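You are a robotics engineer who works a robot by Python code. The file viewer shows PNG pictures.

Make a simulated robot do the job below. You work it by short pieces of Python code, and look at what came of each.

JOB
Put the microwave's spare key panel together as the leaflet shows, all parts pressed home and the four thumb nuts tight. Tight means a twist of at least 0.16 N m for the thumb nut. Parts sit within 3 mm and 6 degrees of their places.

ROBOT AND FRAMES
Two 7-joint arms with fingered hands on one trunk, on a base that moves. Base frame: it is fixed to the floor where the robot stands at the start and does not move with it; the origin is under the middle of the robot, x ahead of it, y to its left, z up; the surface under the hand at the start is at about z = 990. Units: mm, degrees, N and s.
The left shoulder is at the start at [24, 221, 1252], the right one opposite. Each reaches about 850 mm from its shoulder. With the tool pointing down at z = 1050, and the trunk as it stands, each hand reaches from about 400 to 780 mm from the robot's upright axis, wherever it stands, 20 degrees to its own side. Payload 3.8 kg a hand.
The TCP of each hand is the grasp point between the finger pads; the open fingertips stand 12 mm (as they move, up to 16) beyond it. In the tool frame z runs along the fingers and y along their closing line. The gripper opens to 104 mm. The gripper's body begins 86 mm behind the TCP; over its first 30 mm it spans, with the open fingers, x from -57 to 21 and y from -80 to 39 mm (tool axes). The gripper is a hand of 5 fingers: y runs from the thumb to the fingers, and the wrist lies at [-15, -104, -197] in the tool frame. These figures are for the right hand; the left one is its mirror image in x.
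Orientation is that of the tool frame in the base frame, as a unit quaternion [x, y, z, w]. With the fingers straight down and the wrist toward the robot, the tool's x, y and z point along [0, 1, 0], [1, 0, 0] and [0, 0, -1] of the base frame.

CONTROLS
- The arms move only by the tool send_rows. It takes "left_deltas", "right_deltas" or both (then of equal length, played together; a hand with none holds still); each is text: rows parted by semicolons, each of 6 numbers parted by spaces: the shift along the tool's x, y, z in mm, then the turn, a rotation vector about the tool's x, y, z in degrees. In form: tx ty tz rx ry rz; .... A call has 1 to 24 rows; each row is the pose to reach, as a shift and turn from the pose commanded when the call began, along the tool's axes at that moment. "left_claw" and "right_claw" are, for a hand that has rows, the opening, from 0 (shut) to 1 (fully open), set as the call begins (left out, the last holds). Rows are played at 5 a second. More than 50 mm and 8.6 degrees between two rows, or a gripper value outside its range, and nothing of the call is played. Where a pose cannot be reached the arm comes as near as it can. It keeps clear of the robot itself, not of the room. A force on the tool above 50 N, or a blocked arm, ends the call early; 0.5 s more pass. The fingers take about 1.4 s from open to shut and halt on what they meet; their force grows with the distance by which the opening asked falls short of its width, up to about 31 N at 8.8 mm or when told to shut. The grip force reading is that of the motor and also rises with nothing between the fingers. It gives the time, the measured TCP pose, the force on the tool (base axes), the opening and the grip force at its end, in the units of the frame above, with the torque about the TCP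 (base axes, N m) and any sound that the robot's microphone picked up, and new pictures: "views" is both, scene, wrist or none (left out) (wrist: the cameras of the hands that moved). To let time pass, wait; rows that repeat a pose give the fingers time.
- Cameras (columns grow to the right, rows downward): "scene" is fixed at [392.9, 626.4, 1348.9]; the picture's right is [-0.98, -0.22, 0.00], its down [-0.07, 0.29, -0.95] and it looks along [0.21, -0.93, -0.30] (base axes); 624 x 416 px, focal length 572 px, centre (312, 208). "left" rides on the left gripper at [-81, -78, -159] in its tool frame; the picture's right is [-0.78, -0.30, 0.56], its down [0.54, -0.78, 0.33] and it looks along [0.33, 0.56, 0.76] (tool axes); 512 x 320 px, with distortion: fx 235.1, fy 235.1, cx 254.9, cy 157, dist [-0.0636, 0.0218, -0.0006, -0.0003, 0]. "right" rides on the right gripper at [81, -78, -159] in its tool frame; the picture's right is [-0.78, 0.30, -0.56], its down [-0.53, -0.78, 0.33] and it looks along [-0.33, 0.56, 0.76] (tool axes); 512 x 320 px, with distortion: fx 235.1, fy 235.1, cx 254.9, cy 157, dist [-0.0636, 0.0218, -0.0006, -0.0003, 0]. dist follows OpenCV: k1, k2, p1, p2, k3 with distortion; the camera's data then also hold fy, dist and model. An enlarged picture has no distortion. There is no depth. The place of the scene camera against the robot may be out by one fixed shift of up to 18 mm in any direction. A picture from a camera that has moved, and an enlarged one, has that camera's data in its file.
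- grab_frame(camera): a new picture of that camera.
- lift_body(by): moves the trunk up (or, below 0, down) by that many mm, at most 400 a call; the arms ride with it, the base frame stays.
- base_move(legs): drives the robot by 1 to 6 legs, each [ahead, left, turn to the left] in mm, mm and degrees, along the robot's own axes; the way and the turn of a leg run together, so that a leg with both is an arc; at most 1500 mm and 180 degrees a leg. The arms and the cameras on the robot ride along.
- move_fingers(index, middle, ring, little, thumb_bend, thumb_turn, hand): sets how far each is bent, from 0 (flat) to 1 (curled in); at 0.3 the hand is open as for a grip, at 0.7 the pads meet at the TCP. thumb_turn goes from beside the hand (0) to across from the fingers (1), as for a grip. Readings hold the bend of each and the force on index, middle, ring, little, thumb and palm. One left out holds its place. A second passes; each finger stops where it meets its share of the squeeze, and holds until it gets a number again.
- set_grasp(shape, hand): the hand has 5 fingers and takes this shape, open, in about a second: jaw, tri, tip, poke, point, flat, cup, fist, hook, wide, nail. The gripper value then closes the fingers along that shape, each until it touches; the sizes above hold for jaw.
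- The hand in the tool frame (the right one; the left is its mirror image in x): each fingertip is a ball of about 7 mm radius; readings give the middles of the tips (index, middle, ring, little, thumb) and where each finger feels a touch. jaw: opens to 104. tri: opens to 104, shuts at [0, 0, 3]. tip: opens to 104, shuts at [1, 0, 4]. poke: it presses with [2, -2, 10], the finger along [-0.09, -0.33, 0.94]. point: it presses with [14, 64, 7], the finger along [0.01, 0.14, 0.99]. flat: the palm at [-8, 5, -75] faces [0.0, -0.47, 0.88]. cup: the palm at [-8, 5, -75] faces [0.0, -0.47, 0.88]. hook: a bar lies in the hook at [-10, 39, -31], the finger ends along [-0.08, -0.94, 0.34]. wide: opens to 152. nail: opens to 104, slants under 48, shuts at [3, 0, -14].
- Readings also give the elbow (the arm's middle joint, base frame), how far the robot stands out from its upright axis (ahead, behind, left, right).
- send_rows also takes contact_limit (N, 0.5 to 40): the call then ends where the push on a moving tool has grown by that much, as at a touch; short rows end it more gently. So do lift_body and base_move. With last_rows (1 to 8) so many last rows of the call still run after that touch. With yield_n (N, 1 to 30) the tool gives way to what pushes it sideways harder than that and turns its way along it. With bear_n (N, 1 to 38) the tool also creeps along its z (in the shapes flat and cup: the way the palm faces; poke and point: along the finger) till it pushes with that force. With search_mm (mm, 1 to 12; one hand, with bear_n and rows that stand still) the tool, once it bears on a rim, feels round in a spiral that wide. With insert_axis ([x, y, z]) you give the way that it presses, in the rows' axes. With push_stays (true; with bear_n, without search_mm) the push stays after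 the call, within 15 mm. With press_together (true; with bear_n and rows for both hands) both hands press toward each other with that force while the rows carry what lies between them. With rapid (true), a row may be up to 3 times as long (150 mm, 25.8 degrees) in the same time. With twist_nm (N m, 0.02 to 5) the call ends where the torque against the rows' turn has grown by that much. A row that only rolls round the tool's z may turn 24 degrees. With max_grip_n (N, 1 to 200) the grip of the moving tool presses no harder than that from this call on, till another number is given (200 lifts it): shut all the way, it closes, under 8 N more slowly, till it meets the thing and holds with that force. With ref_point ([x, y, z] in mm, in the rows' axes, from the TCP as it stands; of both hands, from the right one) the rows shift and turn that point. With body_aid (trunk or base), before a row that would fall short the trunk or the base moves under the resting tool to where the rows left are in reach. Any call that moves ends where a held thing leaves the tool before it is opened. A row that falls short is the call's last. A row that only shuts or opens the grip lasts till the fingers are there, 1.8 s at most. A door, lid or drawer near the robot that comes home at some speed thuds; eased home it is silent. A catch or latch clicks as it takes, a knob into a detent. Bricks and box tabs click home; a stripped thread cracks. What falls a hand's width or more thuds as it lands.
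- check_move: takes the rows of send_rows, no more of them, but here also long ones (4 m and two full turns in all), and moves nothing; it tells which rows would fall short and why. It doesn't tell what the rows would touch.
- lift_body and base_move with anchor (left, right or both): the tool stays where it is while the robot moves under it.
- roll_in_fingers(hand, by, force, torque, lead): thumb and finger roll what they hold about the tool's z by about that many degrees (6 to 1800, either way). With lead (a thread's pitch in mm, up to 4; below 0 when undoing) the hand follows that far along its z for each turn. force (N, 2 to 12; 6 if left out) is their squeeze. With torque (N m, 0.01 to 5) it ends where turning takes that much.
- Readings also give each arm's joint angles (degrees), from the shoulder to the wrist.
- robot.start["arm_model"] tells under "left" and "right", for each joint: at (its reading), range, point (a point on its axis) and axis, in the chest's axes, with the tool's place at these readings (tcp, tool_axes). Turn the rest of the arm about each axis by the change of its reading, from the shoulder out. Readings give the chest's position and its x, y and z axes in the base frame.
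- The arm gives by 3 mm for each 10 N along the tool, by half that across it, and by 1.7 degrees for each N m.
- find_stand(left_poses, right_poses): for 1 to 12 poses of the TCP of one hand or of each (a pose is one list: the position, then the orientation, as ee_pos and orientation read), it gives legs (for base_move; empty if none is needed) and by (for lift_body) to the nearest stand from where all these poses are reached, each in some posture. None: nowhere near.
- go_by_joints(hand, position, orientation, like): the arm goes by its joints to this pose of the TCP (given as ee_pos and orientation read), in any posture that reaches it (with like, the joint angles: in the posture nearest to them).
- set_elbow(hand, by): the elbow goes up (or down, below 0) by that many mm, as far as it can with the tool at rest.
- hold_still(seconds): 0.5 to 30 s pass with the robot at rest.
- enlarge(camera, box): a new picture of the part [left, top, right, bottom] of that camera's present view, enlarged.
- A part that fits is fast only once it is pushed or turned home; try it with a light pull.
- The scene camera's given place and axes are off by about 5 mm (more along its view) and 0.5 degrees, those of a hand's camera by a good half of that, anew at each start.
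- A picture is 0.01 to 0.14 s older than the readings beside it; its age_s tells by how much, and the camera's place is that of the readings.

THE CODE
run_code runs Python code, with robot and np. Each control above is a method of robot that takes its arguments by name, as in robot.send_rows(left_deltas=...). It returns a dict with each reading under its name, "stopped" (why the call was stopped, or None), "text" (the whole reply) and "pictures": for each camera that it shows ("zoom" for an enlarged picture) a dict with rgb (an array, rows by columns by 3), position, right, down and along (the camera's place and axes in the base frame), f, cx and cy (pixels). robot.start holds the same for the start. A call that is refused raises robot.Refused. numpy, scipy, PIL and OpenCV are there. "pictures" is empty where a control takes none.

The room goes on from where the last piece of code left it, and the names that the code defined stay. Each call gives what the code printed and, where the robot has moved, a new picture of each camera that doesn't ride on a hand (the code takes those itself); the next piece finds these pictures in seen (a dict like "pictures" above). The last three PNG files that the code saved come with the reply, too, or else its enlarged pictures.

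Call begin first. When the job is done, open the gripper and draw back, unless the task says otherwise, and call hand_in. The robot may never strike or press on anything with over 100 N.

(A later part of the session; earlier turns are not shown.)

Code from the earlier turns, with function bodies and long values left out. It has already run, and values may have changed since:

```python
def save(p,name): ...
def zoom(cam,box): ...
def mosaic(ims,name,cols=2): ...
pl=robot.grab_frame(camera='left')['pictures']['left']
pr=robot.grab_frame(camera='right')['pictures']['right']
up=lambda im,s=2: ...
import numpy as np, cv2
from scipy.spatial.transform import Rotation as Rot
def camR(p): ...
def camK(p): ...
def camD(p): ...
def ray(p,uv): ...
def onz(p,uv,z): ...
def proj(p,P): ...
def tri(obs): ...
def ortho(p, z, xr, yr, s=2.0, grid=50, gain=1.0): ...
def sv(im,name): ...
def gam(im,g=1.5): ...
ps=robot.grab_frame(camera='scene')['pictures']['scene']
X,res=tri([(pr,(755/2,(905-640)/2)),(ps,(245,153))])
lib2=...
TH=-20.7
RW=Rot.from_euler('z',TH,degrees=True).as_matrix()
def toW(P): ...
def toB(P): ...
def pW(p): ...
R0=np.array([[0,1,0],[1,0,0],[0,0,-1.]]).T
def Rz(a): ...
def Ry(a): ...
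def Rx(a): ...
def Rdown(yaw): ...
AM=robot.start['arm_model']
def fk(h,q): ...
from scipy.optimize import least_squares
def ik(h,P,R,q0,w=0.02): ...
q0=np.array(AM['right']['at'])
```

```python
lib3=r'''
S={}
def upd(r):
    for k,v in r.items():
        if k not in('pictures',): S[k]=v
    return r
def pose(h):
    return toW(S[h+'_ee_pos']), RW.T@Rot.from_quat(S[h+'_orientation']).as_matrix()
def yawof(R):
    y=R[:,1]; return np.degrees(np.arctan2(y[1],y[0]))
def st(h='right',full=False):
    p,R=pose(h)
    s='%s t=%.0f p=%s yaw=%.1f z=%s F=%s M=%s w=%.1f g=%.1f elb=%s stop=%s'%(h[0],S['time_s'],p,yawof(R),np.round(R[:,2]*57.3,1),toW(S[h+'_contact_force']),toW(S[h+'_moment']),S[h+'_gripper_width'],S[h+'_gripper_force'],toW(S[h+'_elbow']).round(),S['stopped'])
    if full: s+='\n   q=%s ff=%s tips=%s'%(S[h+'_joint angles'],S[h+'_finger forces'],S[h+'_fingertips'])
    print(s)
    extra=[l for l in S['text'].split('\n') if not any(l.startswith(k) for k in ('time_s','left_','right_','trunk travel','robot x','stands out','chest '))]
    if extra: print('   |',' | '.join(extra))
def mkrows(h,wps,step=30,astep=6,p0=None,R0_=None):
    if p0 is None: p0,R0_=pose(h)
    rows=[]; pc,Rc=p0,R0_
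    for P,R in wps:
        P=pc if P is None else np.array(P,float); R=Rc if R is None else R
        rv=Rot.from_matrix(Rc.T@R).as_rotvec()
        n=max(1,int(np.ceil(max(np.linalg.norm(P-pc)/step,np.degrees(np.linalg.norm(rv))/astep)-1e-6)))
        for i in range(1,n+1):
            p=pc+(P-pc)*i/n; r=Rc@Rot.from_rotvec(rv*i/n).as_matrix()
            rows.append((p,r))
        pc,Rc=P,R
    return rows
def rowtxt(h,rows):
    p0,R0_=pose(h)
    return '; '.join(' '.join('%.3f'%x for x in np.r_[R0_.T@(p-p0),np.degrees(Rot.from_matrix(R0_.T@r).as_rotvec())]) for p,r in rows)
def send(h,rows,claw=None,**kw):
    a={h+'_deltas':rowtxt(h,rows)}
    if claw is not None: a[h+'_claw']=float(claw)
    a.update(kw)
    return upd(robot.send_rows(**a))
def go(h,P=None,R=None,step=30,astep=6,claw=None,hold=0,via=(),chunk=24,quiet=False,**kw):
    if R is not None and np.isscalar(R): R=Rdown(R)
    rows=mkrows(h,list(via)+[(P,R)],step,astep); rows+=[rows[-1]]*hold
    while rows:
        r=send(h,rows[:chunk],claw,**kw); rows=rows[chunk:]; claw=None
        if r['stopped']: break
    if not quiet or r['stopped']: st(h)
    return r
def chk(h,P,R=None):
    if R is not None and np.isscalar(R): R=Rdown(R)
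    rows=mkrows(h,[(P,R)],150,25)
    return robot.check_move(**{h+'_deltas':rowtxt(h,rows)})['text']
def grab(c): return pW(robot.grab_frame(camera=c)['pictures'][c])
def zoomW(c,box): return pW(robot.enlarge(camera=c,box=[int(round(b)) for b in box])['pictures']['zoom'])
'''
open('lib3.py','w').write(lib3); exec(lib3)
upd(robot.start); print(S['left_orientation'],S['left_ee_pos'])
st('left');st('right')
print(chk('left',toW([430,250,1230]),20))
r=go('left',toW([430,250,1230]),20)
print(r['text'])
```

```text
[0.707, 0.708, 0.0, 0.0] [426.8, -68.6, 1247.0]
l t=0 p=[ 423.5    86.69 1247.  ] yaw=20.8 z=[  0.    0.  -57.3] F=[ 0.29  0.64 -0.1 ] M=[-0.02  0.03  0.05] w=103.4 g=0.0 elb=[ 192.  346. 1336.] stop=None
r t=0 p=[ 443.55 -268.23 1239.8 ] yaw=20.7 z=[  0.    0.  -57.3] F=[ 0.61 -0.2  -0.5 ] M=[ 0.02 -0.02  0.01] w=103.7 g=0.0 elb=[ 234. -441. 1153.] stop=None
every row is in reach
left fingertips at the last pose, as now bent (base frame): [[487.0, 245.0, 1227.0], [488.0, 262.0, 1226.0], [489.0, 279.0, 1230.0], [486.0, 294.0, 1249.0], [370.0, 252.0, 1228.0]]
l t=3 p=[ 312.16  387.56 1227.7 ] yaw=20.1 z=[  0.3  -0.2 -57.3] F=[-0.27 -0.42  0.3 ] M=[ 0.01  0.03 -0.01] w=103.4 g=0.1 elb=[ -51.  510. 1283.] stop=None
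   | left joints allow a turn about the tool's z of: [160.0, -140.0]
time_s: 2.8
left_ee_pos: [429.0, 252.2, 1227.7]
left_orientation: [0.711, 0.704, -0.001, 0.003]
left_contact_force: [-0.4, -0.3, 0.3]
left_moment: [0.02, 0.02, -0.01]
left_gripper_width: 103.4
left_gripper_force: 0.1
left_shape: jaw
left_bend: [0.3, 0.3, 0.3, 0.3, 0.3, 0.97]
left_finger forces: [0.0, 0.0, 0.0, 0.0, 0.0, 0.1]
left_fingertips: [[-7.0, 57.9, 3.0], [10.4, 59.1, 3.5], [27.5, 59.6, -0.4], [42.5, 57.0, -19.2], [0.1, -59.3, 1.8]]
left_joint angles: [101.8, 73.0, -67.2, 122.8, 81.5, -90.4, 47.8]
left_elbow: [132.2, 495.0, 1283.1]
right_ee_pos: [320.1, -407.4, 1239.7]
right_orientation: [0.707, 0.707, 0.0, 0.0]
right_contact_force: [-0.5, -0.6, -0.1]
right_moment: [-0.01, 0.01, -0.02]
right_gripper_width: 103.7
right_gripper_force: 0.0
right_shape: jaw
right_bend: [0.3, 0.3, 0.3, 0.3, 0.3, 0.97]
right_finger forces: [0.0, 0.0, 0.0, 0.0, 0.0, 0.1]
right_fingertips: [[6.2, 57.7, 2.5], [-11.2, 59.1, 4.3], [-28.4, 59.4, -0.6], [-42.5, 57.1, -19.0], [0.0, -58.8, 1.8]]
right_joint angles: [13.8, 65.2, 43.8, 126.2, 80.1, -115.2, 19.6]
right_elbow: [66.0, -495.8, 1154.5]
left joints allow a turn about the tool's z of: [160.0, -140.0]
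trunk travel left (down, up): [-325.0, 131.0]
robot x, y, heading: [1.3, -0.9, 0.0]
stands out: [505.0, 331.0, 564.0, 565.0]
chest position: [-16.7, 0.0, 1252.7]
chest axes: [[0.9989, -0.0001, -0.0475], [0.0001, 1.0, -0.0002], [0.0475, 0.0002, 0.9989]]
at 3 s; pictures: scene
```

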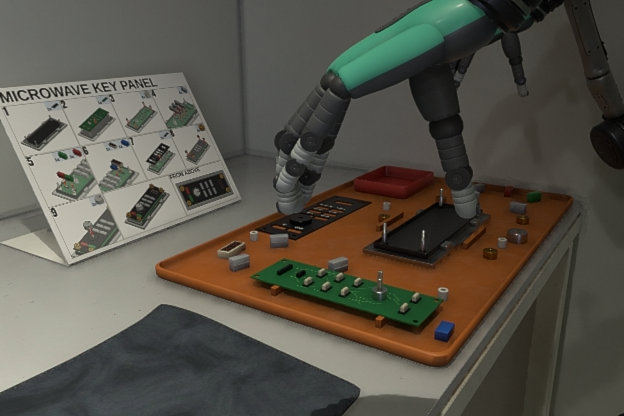

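```python
r=go('right',toW([450,-230,1210]),20)
print(S['stands out'],S['right_joint angles'],S['right_elbow'])
```

```text
r t=5 p=[ 502.24  -55.77 1208.5 ] yaw=20.2 z=[  0.    0.1 -57.3] F=[-0.14  0.37  0.4 ] M=[ 0.03 -0.01  0.01] w=103.6 g=0.1 elb=[ 250. -393. 1411.] stop=None
   | right joints allow a turn about the tool's z of: [90.0, -150.0]
[526.0, 331.0, 563.0, 537.0] [-12.8, 123.1, 34.8, 120.9, 96.5, -61.4, 53.2] [95.0, -456.2, 1411.3]
at 5 s; pictures: scene
```

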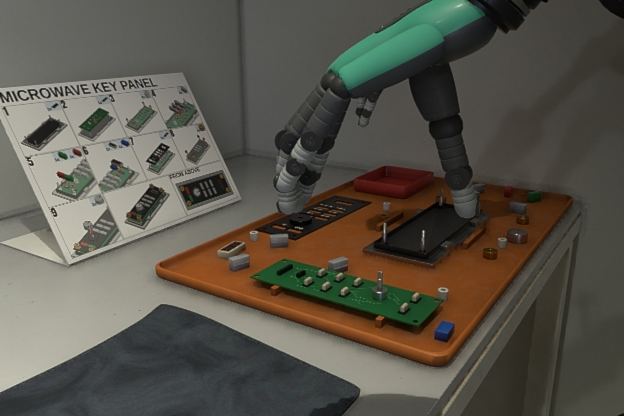

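```python
r=upd(robot.base_move(legs=[[-22,90,0],[0,0,-20.7]]))
st('left');st('right');print(S['robot x, y, heading'],toW(S['robot x, y, heading'][:2]+[0]),S['stands out'])
pl=grab('left');pr=grab('right')
mosaic([up(pl['rgb']),up(pr['rgb'])],'a.png',1)
```

```text
l t=8 p=[ 376.31  328.42 1228.8 ] yaw=-1.2 z=[  0.    0.  -57.3] F=[-0.    0.85 -0.2 ] M=[0.01 0.01 0.01] w=103.4 g=0.0 elb=[  82.  570. 1281.] stop=None
r t=8 p=[ 395.13 -153.12 1208.2 ] yaw=-0.7 z=[ -0.    0.2 -57.3] F=[-0.35  0.08 -0.3 ] M=[-0.02  0.03 -0.01] w=103.6 g=0.1 elb=[  38. -377. 1412.] stop=None
[-20.0, 90.7, -21.2] [-50.77  77.78   0.  ] [526.0, 365.0, 564.0, 535.0]
at 8 s; pictures: scene, a.png
```

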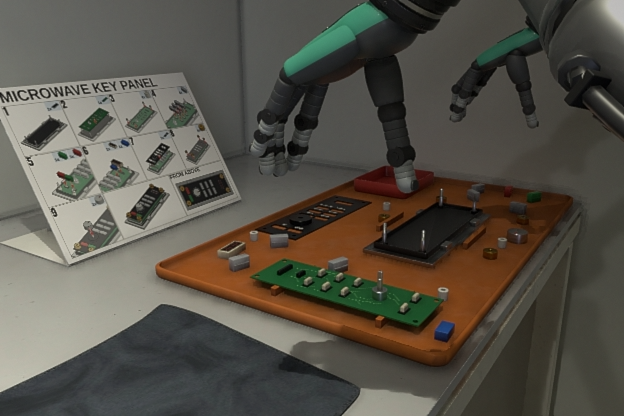

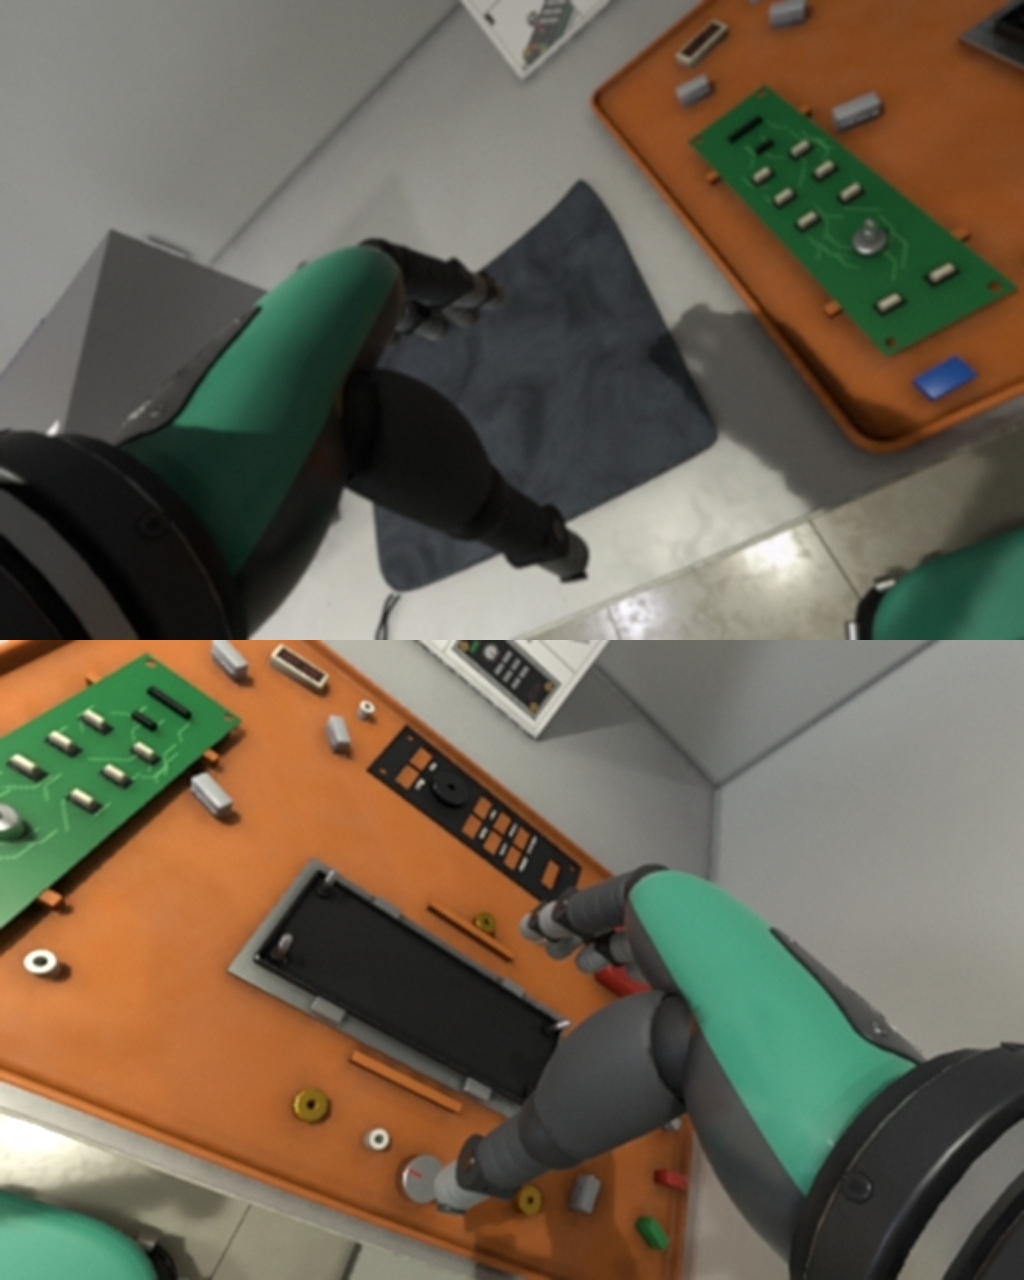

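```python
r=upd(robot.set_grasp(shape='nail',hand='right')); st('right',True)
V=[]
for P,yaw in [((450,-20,1200),0),((500,-220,1200),0),((450,-380,1200),0)]:
    go('right',P,yaw,step=40); V.append(grab('right')); print(S['right_joint angles'])
mosaic([ortho(v,1000,(290,820),(-600,220),1.5,gain=1.2) for v in V[:2]],'a.png',1)
sv(ortho(V[2],1000,(290,820),(-600,220),1.5,gain=1.2),'b.png')
```

```text
r t=8 p=[ 395.12 -153.65 1208.2 ] yaw=-0.6 z=[ -0.1   0.2 -57.3] F=[-0.83 -0.63  0.7 ] M=[-0.02  0.02 -0.02] w=103.3 g=0.1 elb=[  38. -377. 1412.] stop=None
   q=[-12.8, 123.0, 34.8, 120.9, 96.4, -61.4, 53.2] ff=[0.0, 0.0, 0.0, 0.0, 0.0, 0.0] tips=[[0.5, 58.2, 3.1], [-8.8, -3.8, -45.8], [-25.5, -7.6, -52.8], [-37.1, -9.1, -55.0], [0.0, -58.8, 1.8]]
r t=10 p=[ 452.99  -18.79 1200.9 ] yaw=-0.2 z=[  0.1   0.2 -57.3] F=[-0.36  0.4  -0.2 ] M=[-0.01  0.01  0.  ] w=104.2 g=0.1 elb=[ 144. -291. 1433.] stop=None
   | right joints allow a turn about the tool's z of: [20.0, -100.0]
[-37.4, 144.8, 56.9, 106.5, 93.3, -62.5, 67.6]
r t=12 p=[ 498.37 -222.93 1200.2 ] yaw=0.3 z=[ -0.1  -0.2 -57.3] F=[-0.06 -0.13  0.4 ] M=[ 0.02 -0.02  0.01] w=104.2 g=0.1 elb=[  99. -379. 1369.] stop=None
   | right joints allow a turn about the tool's z of: [90.0, -100.0]
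[-39.5, 121.9, 53.1, 95.9, 93.5, -61.9, 34.6]
r t=14 p=[ 449.48 -378.13 1199.6 ] yaw=-0.2 z=[  0.1   0.1 -57.3] F=[-0.43 -0.27  0.  ] M=[ 0.    0.02 -0.02] w=104.2 g=0.0 elb=[  30. -426. 1306.] stop=None
   | right joints allow a turn about the tool's z of: [130.0, -90.0]
[-30.3, 101.5, 49.4, 92.0, 93.4, -68.7, 11.6]
at 14 s; pictures: scene, a.png, b.png
```

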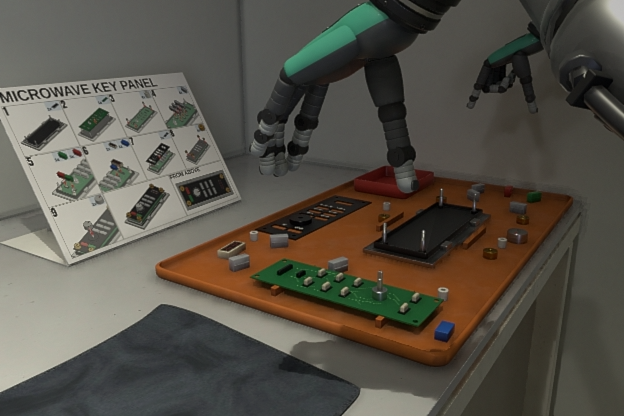

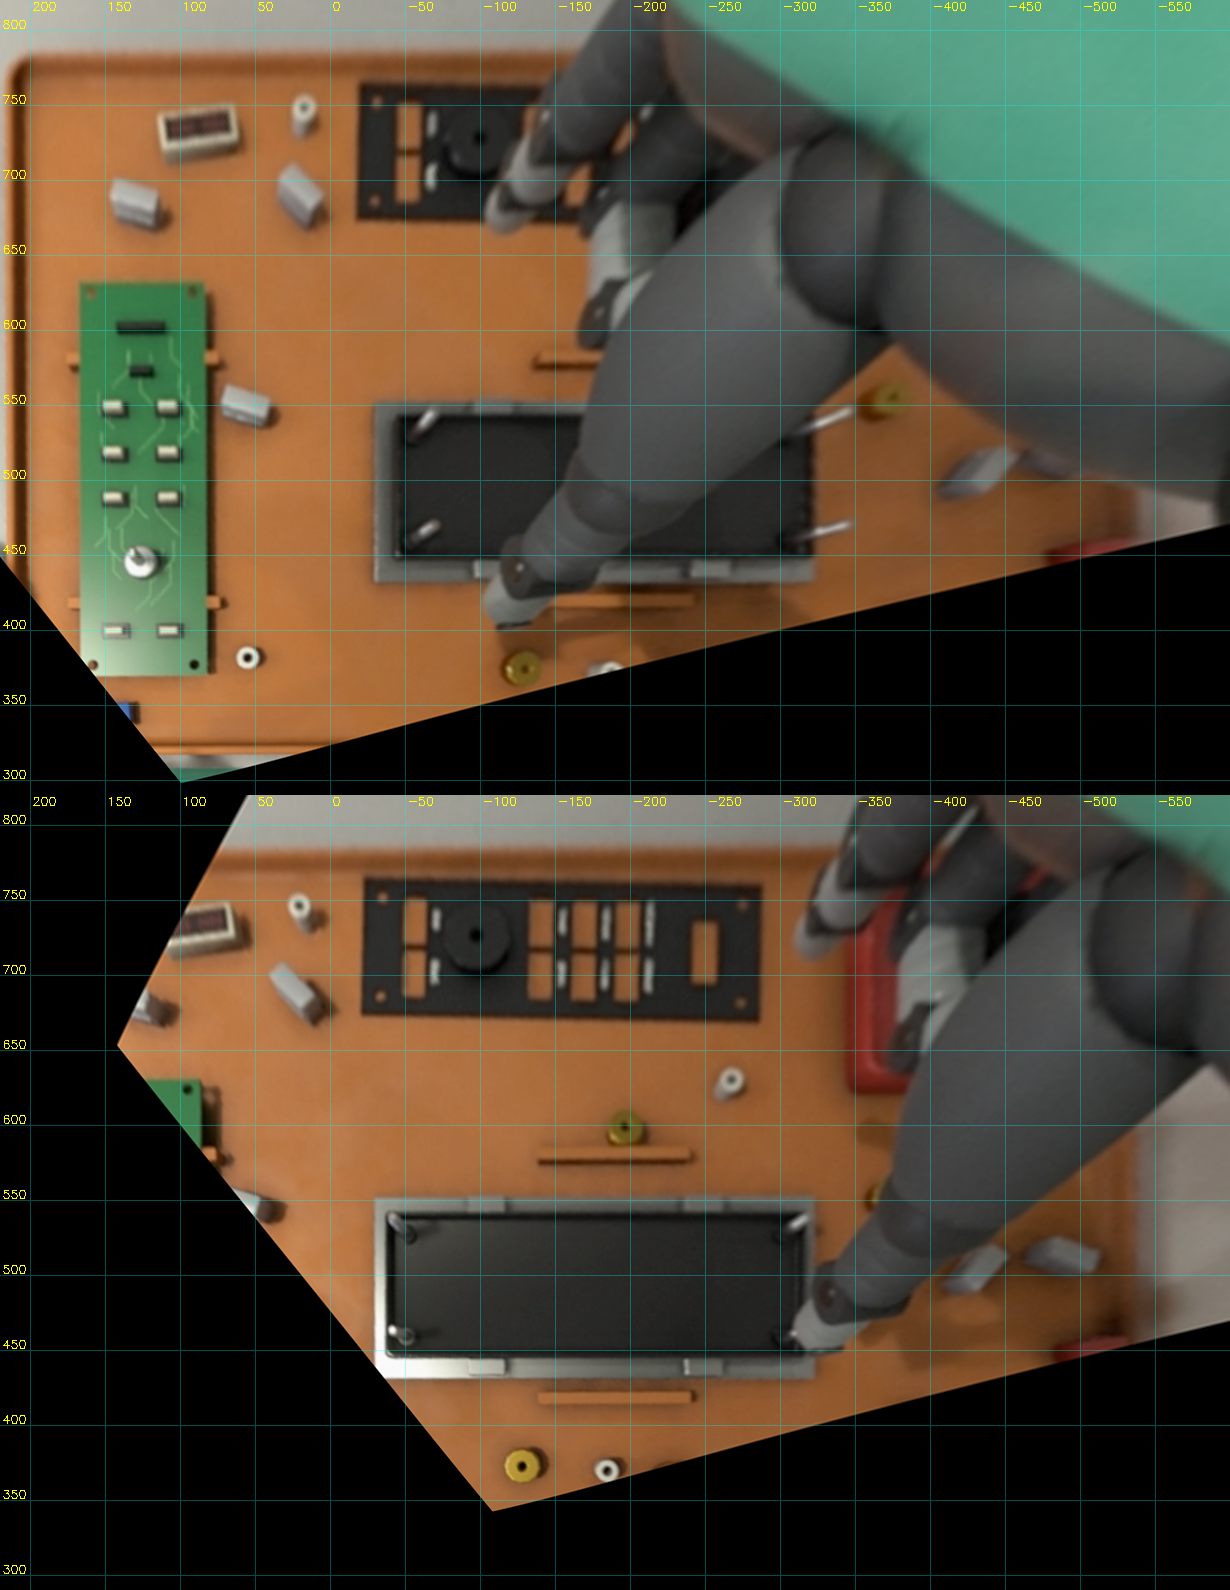

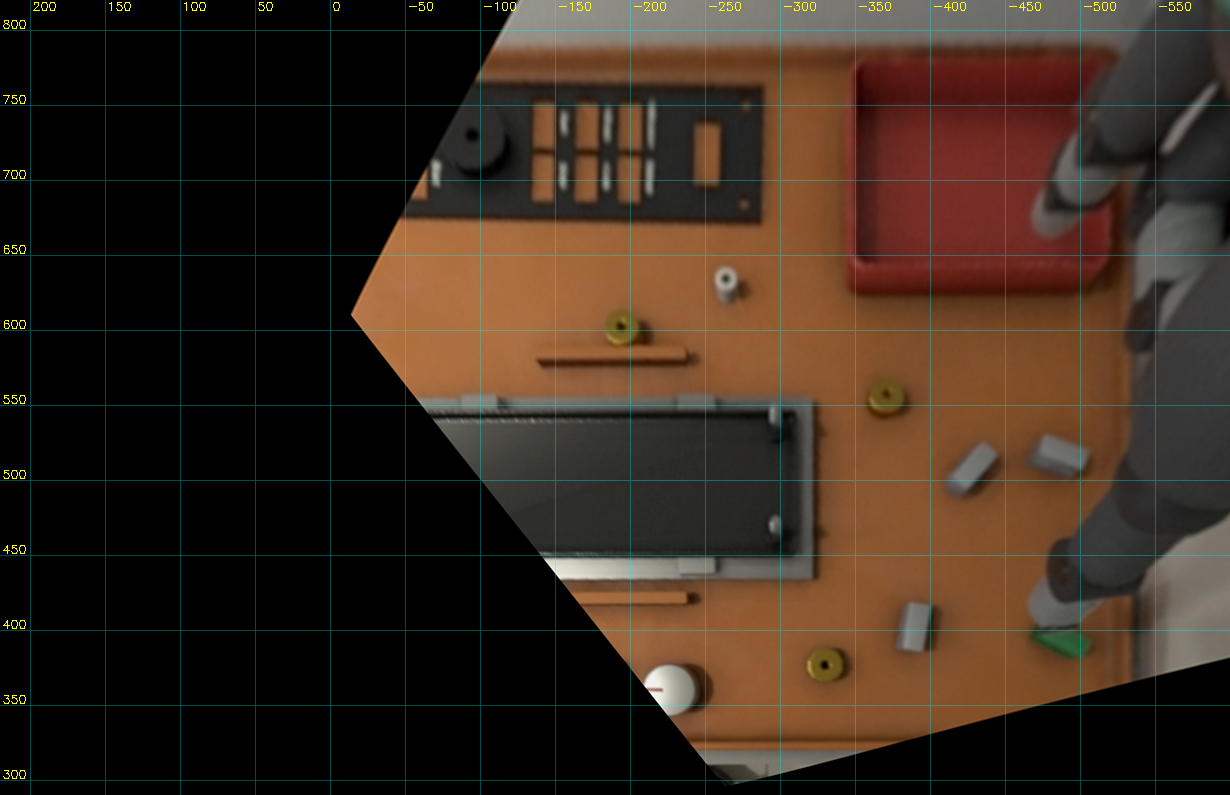

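```python
lib4=r'''
def quatB(R): return Rot.from_matrix(RW@R).as_quat().tolist()
CAL={'right':np.zeros(6),'left':np.zeros(6),'scene':np.zeros(6)}
def cal(p,c=None):
    c=CAL[p['cam']] if c is None else c
    q=dict(p); raw=p.get('raw',p); q['raw']=raw
    R=camR(raw); R2=R@Rot.from_rotvec(np.radians(c[3:6])).as_matrix()
    q['position']=np.array(raw['position'])+R@c[:3]; q['right'],q['down'],q['along']=R2.T
    return q
LAST={}
def grab(c):
    p=pW(robot.grab_frame(camera=c)['pictures'][c]); p['cam']=c; p=cal(p); LAST[c]=p; return p
def zoomW(c,box):
    p=pW(robot.enlarge(camera=c,box=[int(round(b)) for b in box])['pictures']['zoom']); p['cam']=c; return cal(p)
def look(c,P,k=6,p=None):
    p=p or LAST[c]; H,W=p['rgb'].shape[:2]
    uv=proj(p,P)[0]; w,h=W/k,H/k
    x=np.clip(uv[0]-w/2,0,W-w); y=np.clip(uv[1]-h/2,0,H-h)
    return zoomW(c,[x,y,x+w,y+h])
def inview(p,P,m=12):
    H,W=p['rgb'].shape[:2]
    if (np.array(P)-p['position'])@p['along']<20: return False
    uv=proj(p,P)[0]; return m<uv[0]<W-m and m<uv[1]<H-m
def patch(p,P,half=20,s=8,grid=0,gain=1.0):
    return ortho(p,P[2],(P[0]-half,P[0]+half),(P[1]-half,P[1]+half),s,grid,gain)
'''
open('lib4.py','w').write(lib4); exec(lib4)
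go('right',(480,-200,1150),0,step=40)
r=upd(robot.go_by_joints(hand='right',position=toB([480,-200,1150]).tolist(),orientation=quatB(Rdown(0)),like=[35,35,-15,105,35,-95,20]))
st('right',True)
p=grab('right')
F0={'sp3':(627,-265,1012),'nut1':(597,-195,1010),'fh1':(685,-33,1001),'fh2':(752,-34,1001),'stud':(460,-50,1050),'nut2':(372,-128,1010)}
Z={k:look('right',P) for k,P in F0.items() if inview(p,P)}
print({k:(z['f'],z['cx'],z['cy'],z['rgb'].shape) for k,z in Z.items()})
mosaic([z['rgb'] for z in Z.values()]+[p['rgb']],'a.png')
```

```text
r t=15 p=[ 479.94 -203.28 1151.5 ] yaw=0.1 z=[ -0.1  -0.1 -57.3] F=[-0.06 -0.13 -0.1 ] M=[-0.01 -0.01  0.03] w=104.2 g=0.0 elb=[  93. -385. 1358.] stop=None
   | right joints allow a turn about the tool's z of: [100.0, -120.0]
r t=19 p=[ 479.28 -199.57 1151.4 ] yaw=0.1 z=[ -0.2  -0.1 -57.3] F=[0.4  0.36 0.5 ] M=[-0.01 -0.    0.  ] w=104.2 g=0.0 elb=[ 135. -378. 1199.] stop=None
   q=[67.8, 57.9, -42.7, 105.5, 60.5, -88.3, 34.7] ff=[0.1, 0.0, 0.1, 0.0, 0.0, 0.0] tips=[[-0.9, 58.1, 2.1], [-9.2, -3.7, -46.5], [-24.5, -7.0, -55.4], [-36.7, -7.2, -61.8], [-0.7, -60.6, 1.6]]
{'sp3': (1395.9, 207.5, 156.8, (320, 512, 3)), 'nut1': (1405.8, 451.2, 211.0, (320, 512, 3)), 'fh1': (1326.0, 820.1, 763.7, (320, 512, 3)), 'fh2': (1320.0, 697.2, 876.1, (320, 512, 3)), 'stud': (1306.6, 1393.7, 144.2, (320, 512, 3)), 'nut2': (1302.2, 1273.1, -599.2, (320, 512, 3))}
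at 19 s; pictures: scene, a.png
```

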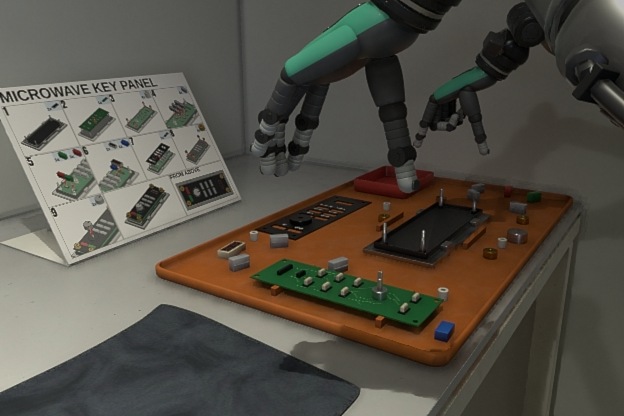

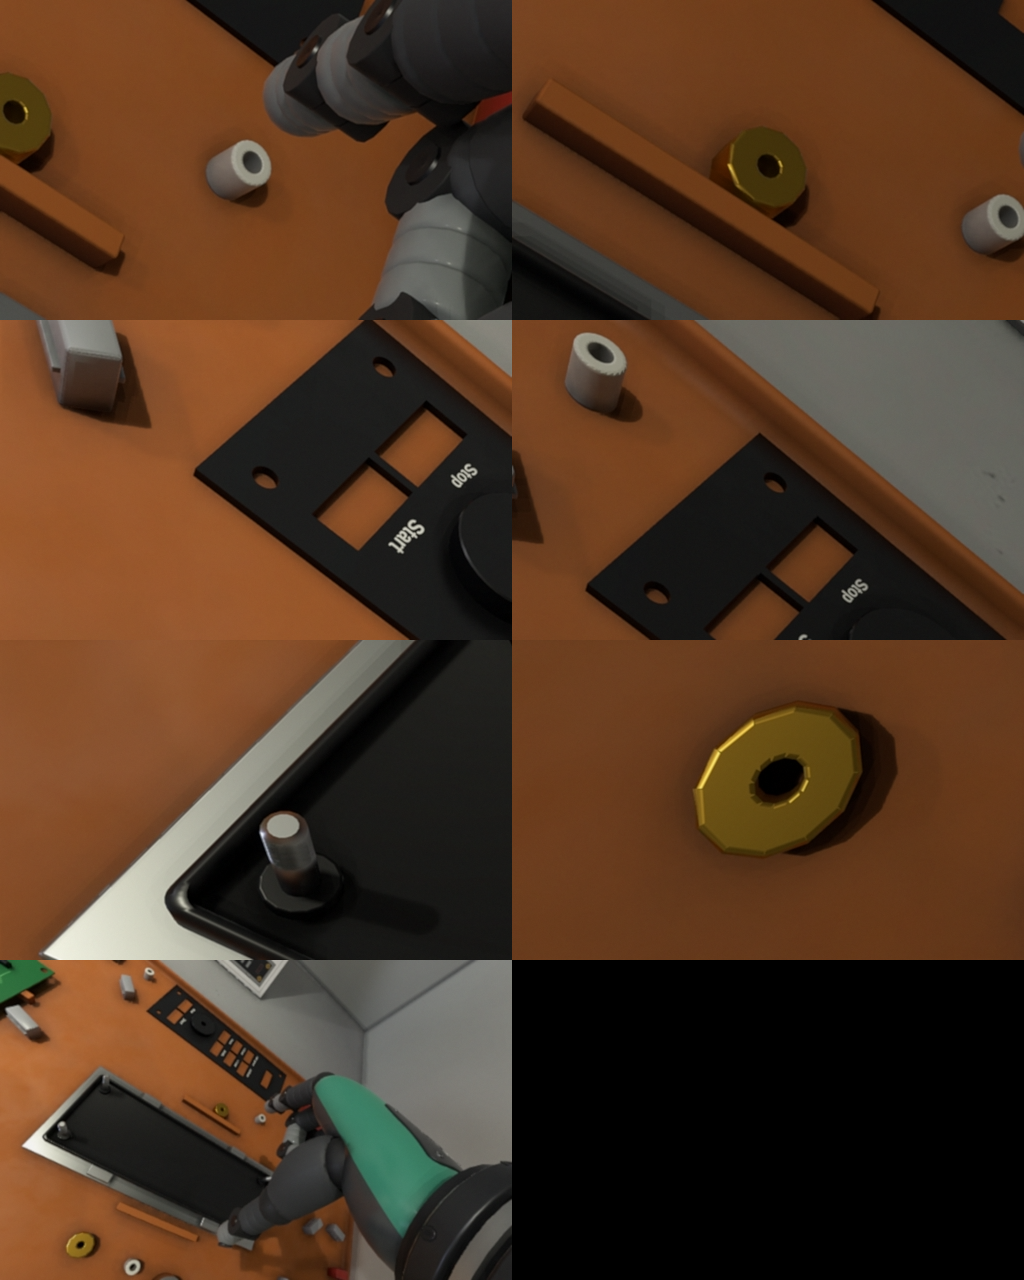

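```python
F0={'sp1':(381,55,1014),'sp2':(738,19,1014),'sp3':(625,-262,1014),'sp4':(371,-182,1014),
'nut1':(596,-193,1010),'nut2':(373,-126,1010),'nut3':(376,-326,1010),'nut4':(553,-367,1010),
'fh1':(685,-33,1001),'fh2':(751,-34,1001),'fh3':(682,-274,1001),'fh4':(748,-275,1001),
'ph1':(378,92,1011),'ph2':(378,158,1011),'ph3':(620,93,1011),'ph4':(620,159,1011),
'st1':(460,-52,1050),'st2':(526,-52,1050),'st3':(460,-295,1050),'st4':(526,-295,1050)}
OBS=[]
def collect(c,F):
    p=grab(c); d={}
    for k,P in F.items():
        if inview(p,P,15): d[k]=look(c,P)
    OBS.append((p,d,pose(c) if c!='scene' else None)); return d
collect('right',F0)
poses=[((480,-300,1140),Rdown(-30)),((560,-250,1140),Rdown(40)),((540,-150,1140),Rdown(90)),((520,0,1140),Rdown(70)),((520,30,1150),Rdown(10))]
for P,R in poses:
    print(chk('right',P,R).split('\n')[0])
    r=go('right',P,R,step=40,astep=8,hold=2); print(S['right_joint angles'])
    if r['stopped']: break
    print(list(collect('right',F0)))
```

```text
every row is in reach
r t=20 p=[ 479.95 -302.9  1138.1 ] yaw=-30.1 z=[  0.3   0.5 -57.3] F=[ 0.68 -0.38  0.8 ] M=[0.02 0.01 0.  ] w=104.2 g=0.1 elb=[ 114. -396. 1206.] stop=None
   | right joints allow a turn about the tool's z of: [110.0, -130.0]
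[67.6, 64.2, -44.4, 102.0, 51.6, -93.6, 54.3]
['sp3', 'nut1', 'nut4', 'fh3', 'fh4', 'st3', 'st4']
every row is in reach
r t=23 p=[ 559.79 -248.25 1140.  ] yaw=40.3 z=[ -0.   -0.6 -57.3] F=[-0.87  0.31  0.1 ] M=[-0.01  0.01 -0.02] w=104.2 g=0.1 elb=[ 186. -337. 1207.] stop=None
   | right joints allow a turn about the tool's z of: [150.0, -30.0]
[76.3, 44.8, -41.5, 63.9, 79.7, -84.3, -30.0]
['sp2', 'sp3', 'nut1', 'fh1', 'fh2', 'fh3', 'fh4', 'st1', 'st2', 'st4']
every row is in reach
r t=25 p=[ 542.53 -150.23 1140.2 ] yaw=89.7 z=[  0.2   0.  -57.3] F=[0.3  0.33 0.8 ] M=[-0.02 -0.02  0.04] w=104.2 g=0.0 elb=[ 240. -252. 1242.] stop=None
   | right joints allow a turn about the tool's z of: [200.0, -10.0]
[86.8, 26.0, -45.3, 39.5, 90.3, -103.7, -74.3]
['sp1', 'sp2', 'sp4', 'nut1', 'nut2', 'fh1', 'fh2', 'ph1', 'ph2', 'ph3', 'ph4', 'st1', 'st2']
every row is in reach
r t=27 p=[ 520.42   -0.9  1141.4 ] yaw=70.1 z=[ -0.2   0.3 -57.3] F=[-0.25 -0.2  -0.5 ] M=[-0.02  0.    0.03] w=104.2 g=0.1 elb=[ 237. -248. 1196.] stop=None
   | right joints allow a turn about the tool's z of: [170.0, -40.0]
[77.3, 25.2, -46.9, 71.6, 83.5, -87.0, -31.4]
['sp1', 'sp2', 'fh1', 'fh2', 'ph1', 'ph2', 'ph3', 'ph4', 'st1', 'st2']
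every row is in reach
r t=29 p=[ 518.     32.93 1149.6 ] yaw=10.0 z=[  0.2  -0.3 -57.3] F=[ 0.2  -0.25  0.3 ] M=[ 0.05  0.02 -0.02] w=104.2 g=0.1 elb=[ 244. -241. 1202.] stop=None
   | right joints allow a turn about the tool's z of: [100.0, -100.0]
[79.3, 23.6, -56.6, 90.4, 48.8, -91.1, 42.4]
['sp2', 'sp3', 'nut1', 'fh1', 'fh2', 'fh3', 'fh4', 'ph3', 'ph4', 'st2']
at 29 s; pictures: scene, 123_zoom.png, 124_zoom.png, 125_zoom.png
```

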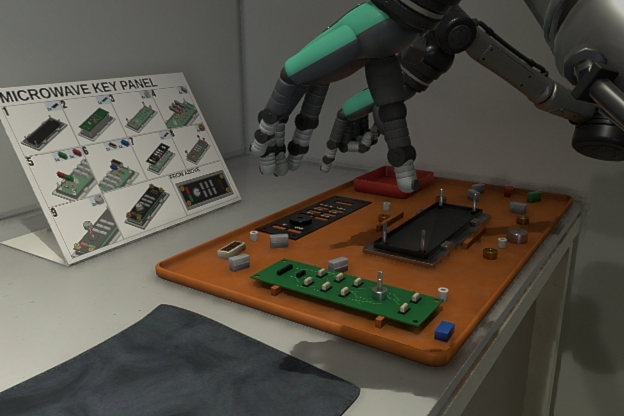

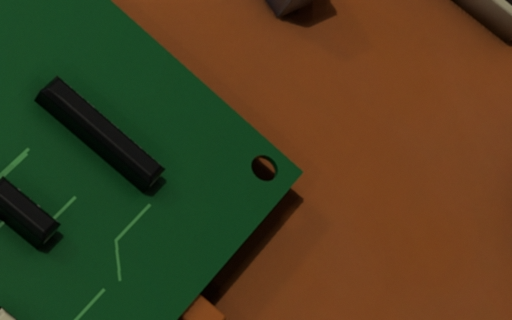

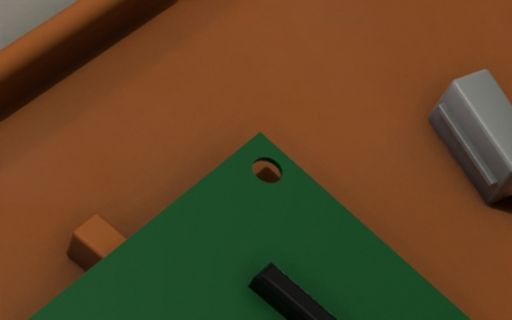

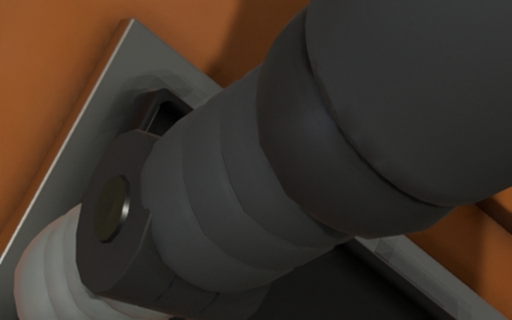

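```python
poses=[((420,40,1160),Rdown(0)),((420,-40,1150),Ry(-20)@Rdown(30)),((430,-150,1140),Rx(-20)@Rdown(20)),((380,-180,1160),Rdown(0)),((420,-220,1150),Rx(20)@Rdown(60)),((440,-280,1130),Rdown(50)),((520,-200,1220),Ry(-15)@Rdown(70))]
for P,R in poses:
    t=chk('right',P,R).split('\n')[0]; print(t)
    if 'every row' not in t: continue
    r=go('right',P,R,step=40,astep=8,hold=2); print(S['right_joint angles'])
    if r['stopped']: break
    print(list(collect('right',F0)))
def sheet(F,name,keys,obs=None,half=14,s=4,marks=None):
    obs=obs or OBS
    ims=[]
    for k in keys:
        row=[]
        for i,(p,d,_) in enumerate(obs):
            if k in d:
                im=patch(cal(d[k]),F[k],half,s,gain=1.5); cv2.putText(im,'%s %d'%(k,i),(2,10),0,0.35,(255,255,0),1)
                if marks and (i,k) in marks:
                    X=onz(cal(d[k]),marks[(i,k)],F[k][2]); c=((F[k][1]+half-X[1])*s,(F[k][0]+half-X[0])*s)
                    cv2.drawMarker(im,(int(round(c[0])),int(round(c[1]))),(0,255,255),cv2.MARKER_CROSS,8)
                row.append(im)
        ims+=row
    mosaic(ims,name,11)
sheet(F0,'a.png',list(F0))
```

```text
every row is in reach
r t=30 p=[ 419.92   39.59 1161.  ] yaw=0.1 z=[ -0.2  -0.1 -57.3] F=[ 0.39 -1.03  0.3 ] M=[-0.01 -0.    0.04] w=104.2 g=0.0 elb=[ 235. -258. 1202.] stop=None
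   | right joints allow a turn about the tool's z of: [130.0, -170.0]
[79.5, 27.3, -57.6, 111.5, 49.7, -106.9, 64.7]
['sp1', 'sp2', 'sp3', 'nut1', 'nut2', 'nut4', 'fh1', 'fh2', 'fh3', 'fh4', 'ph1', 'ph2', 'ph3', 'ph4', 'st1', 'st2', 'st3', 'st4']
every row is in reach
r t=32 p=[ 421.2   -39.36 1147.1 ] yaw=31.5 z=[ 19.    0.3 -54. ] F=[ 0.45 -0.9  -0.2 ] M=[0.02 0.01 0.01] w=104.2 g=0.1 elb=[ 134. -379. 1188.] stop=None
   | right joints allow a turn about the tool's z of: [120.0, -210.0]
[66.9, 58.0, -51.6, 130.9, 51.4, -71.1, 34.0]
['sp1', 'sp2', 'sp3', 'nut1', 'fh1', 'fh2', 'fh3', 'fh4', 'ph1', 'ph2', 'ph3', 'ph4', 'st1', 'st2']
every row is in reach
r t=33 p=[ 428.4  -151.77 1142.7 ] yaw=18.6 z=[  0.4 -19.8 -53.8] F=[-0.06 -0.13  0.  ] M=[-0.01  0.01  0.  ] w=104.2 g=0.0 elb=[ 151. -370. 1214.] stop=None
   | right joints allow a turn about the tool's z of: [150.0, -160.0]
[76.3, 55.6, -54.7, 117.0, 59.0, -96.5, 23.7]
['sp3', 'sp4', 'nut1', 'nut2', 'nut4', 'fh1', 'fh2', 'fh3', 'fh4', 'st1', 'st2', 'st3', 'st4']
every row is in reach
r t=35 p=[ 380.3  -178.93 1158.8 ] yaw=-0.2 z=[  0.1   0.1 -57.3] F=[0.03 0.76 0.  ] M=[-0.02 -0.01 -0.02] w=104.2 g=0.1 elb=[  71. -418. 1229.] stop=None
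   | right joints allow a turn about the tool's z of: [140.0, -200.0]
[69.2, 73.9, -44.4, 127.9, 70.4, -87.8, 48.1]
['sp3', 'sp4', 'nut1', 'nut2', 'nut3', 'nut4', 'fh1', 'fh2', 'fh3', 'fh4', 'st1', 'st2', 'st3', 'st4']
every row is in reach
r t=37 p=[ 420.05 -219.92 1149.  ] yaw=58.9 z=[  0.   19.7 -53.8] F=[ 0.23  0.52 -0.7 ] M=[-0.01  0.03  0.02] w=104.2 g=0.0 elb=[  68. -418. 1209.] stop=None
   | right joints allow a turn about the tool's z of: [230.0, -60.0]
[57.0, 72.7, -38.3, 91.1, 125.4, -74.8, -44.0]
['sp1', 'sp2', 'sp3', 'sp4', 'nut1', 'nut2', 'fh1', 'fh2', 'fh3', 'fh4', 'ph1', 'ph2', 'ph3', 'ph4', 'st1', 'st2', 'st4']
every row is in reach
r t=38 p=[ 441.26 -281.71 1130.  ] yaw=49.8 z=[ -0.   -0.1 -57.3] F=[0.65 1.1  0.1 ] M=[ 0.04 -0.01  0.  ] w=104.2 g=0.1 elb=[  79. -418. 1220.] stop=None
   | right joints allow a turn about the tool's z of: [210.0, -60.0]
[68.6, 72.5, -46.8, 90.3, 103.8, -79.3, -34.5]
['sp2', 'sp3', 'sp4', 'nut1', 'nut2', 'nut3', 'nut4', 'fh1', 'fh2', 'fh3', 'fh4', 'st1', 'st2', 'st3', 'st4']
every row is in reach
r t=40 p=[ 517.13 -199.59 1219.5 ] yaw=70.4 z=[ 14.8  -0.2 -55.4] F=[0.  0.  0.5] M=[-0.01 -0.01  0.05] w=104.2 g=0.2 elb=[ 172. -361. 1234.] stop=None
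   | right joints allow a turn about the tool's z of: [220.0, -50.0]
[82.6, 51.0, -45.4, 76.0, 97.4, -86.1, -50.9]
['sp1', 'sp2', 'sp3', 'nut1', 'nut2', 'fh1', 'fh2', 'fh3', 'fh4', 'ph3', 'ph4', 'st1', 'st2', 'st4']
at 40 s; pictures: scene, a.png
```

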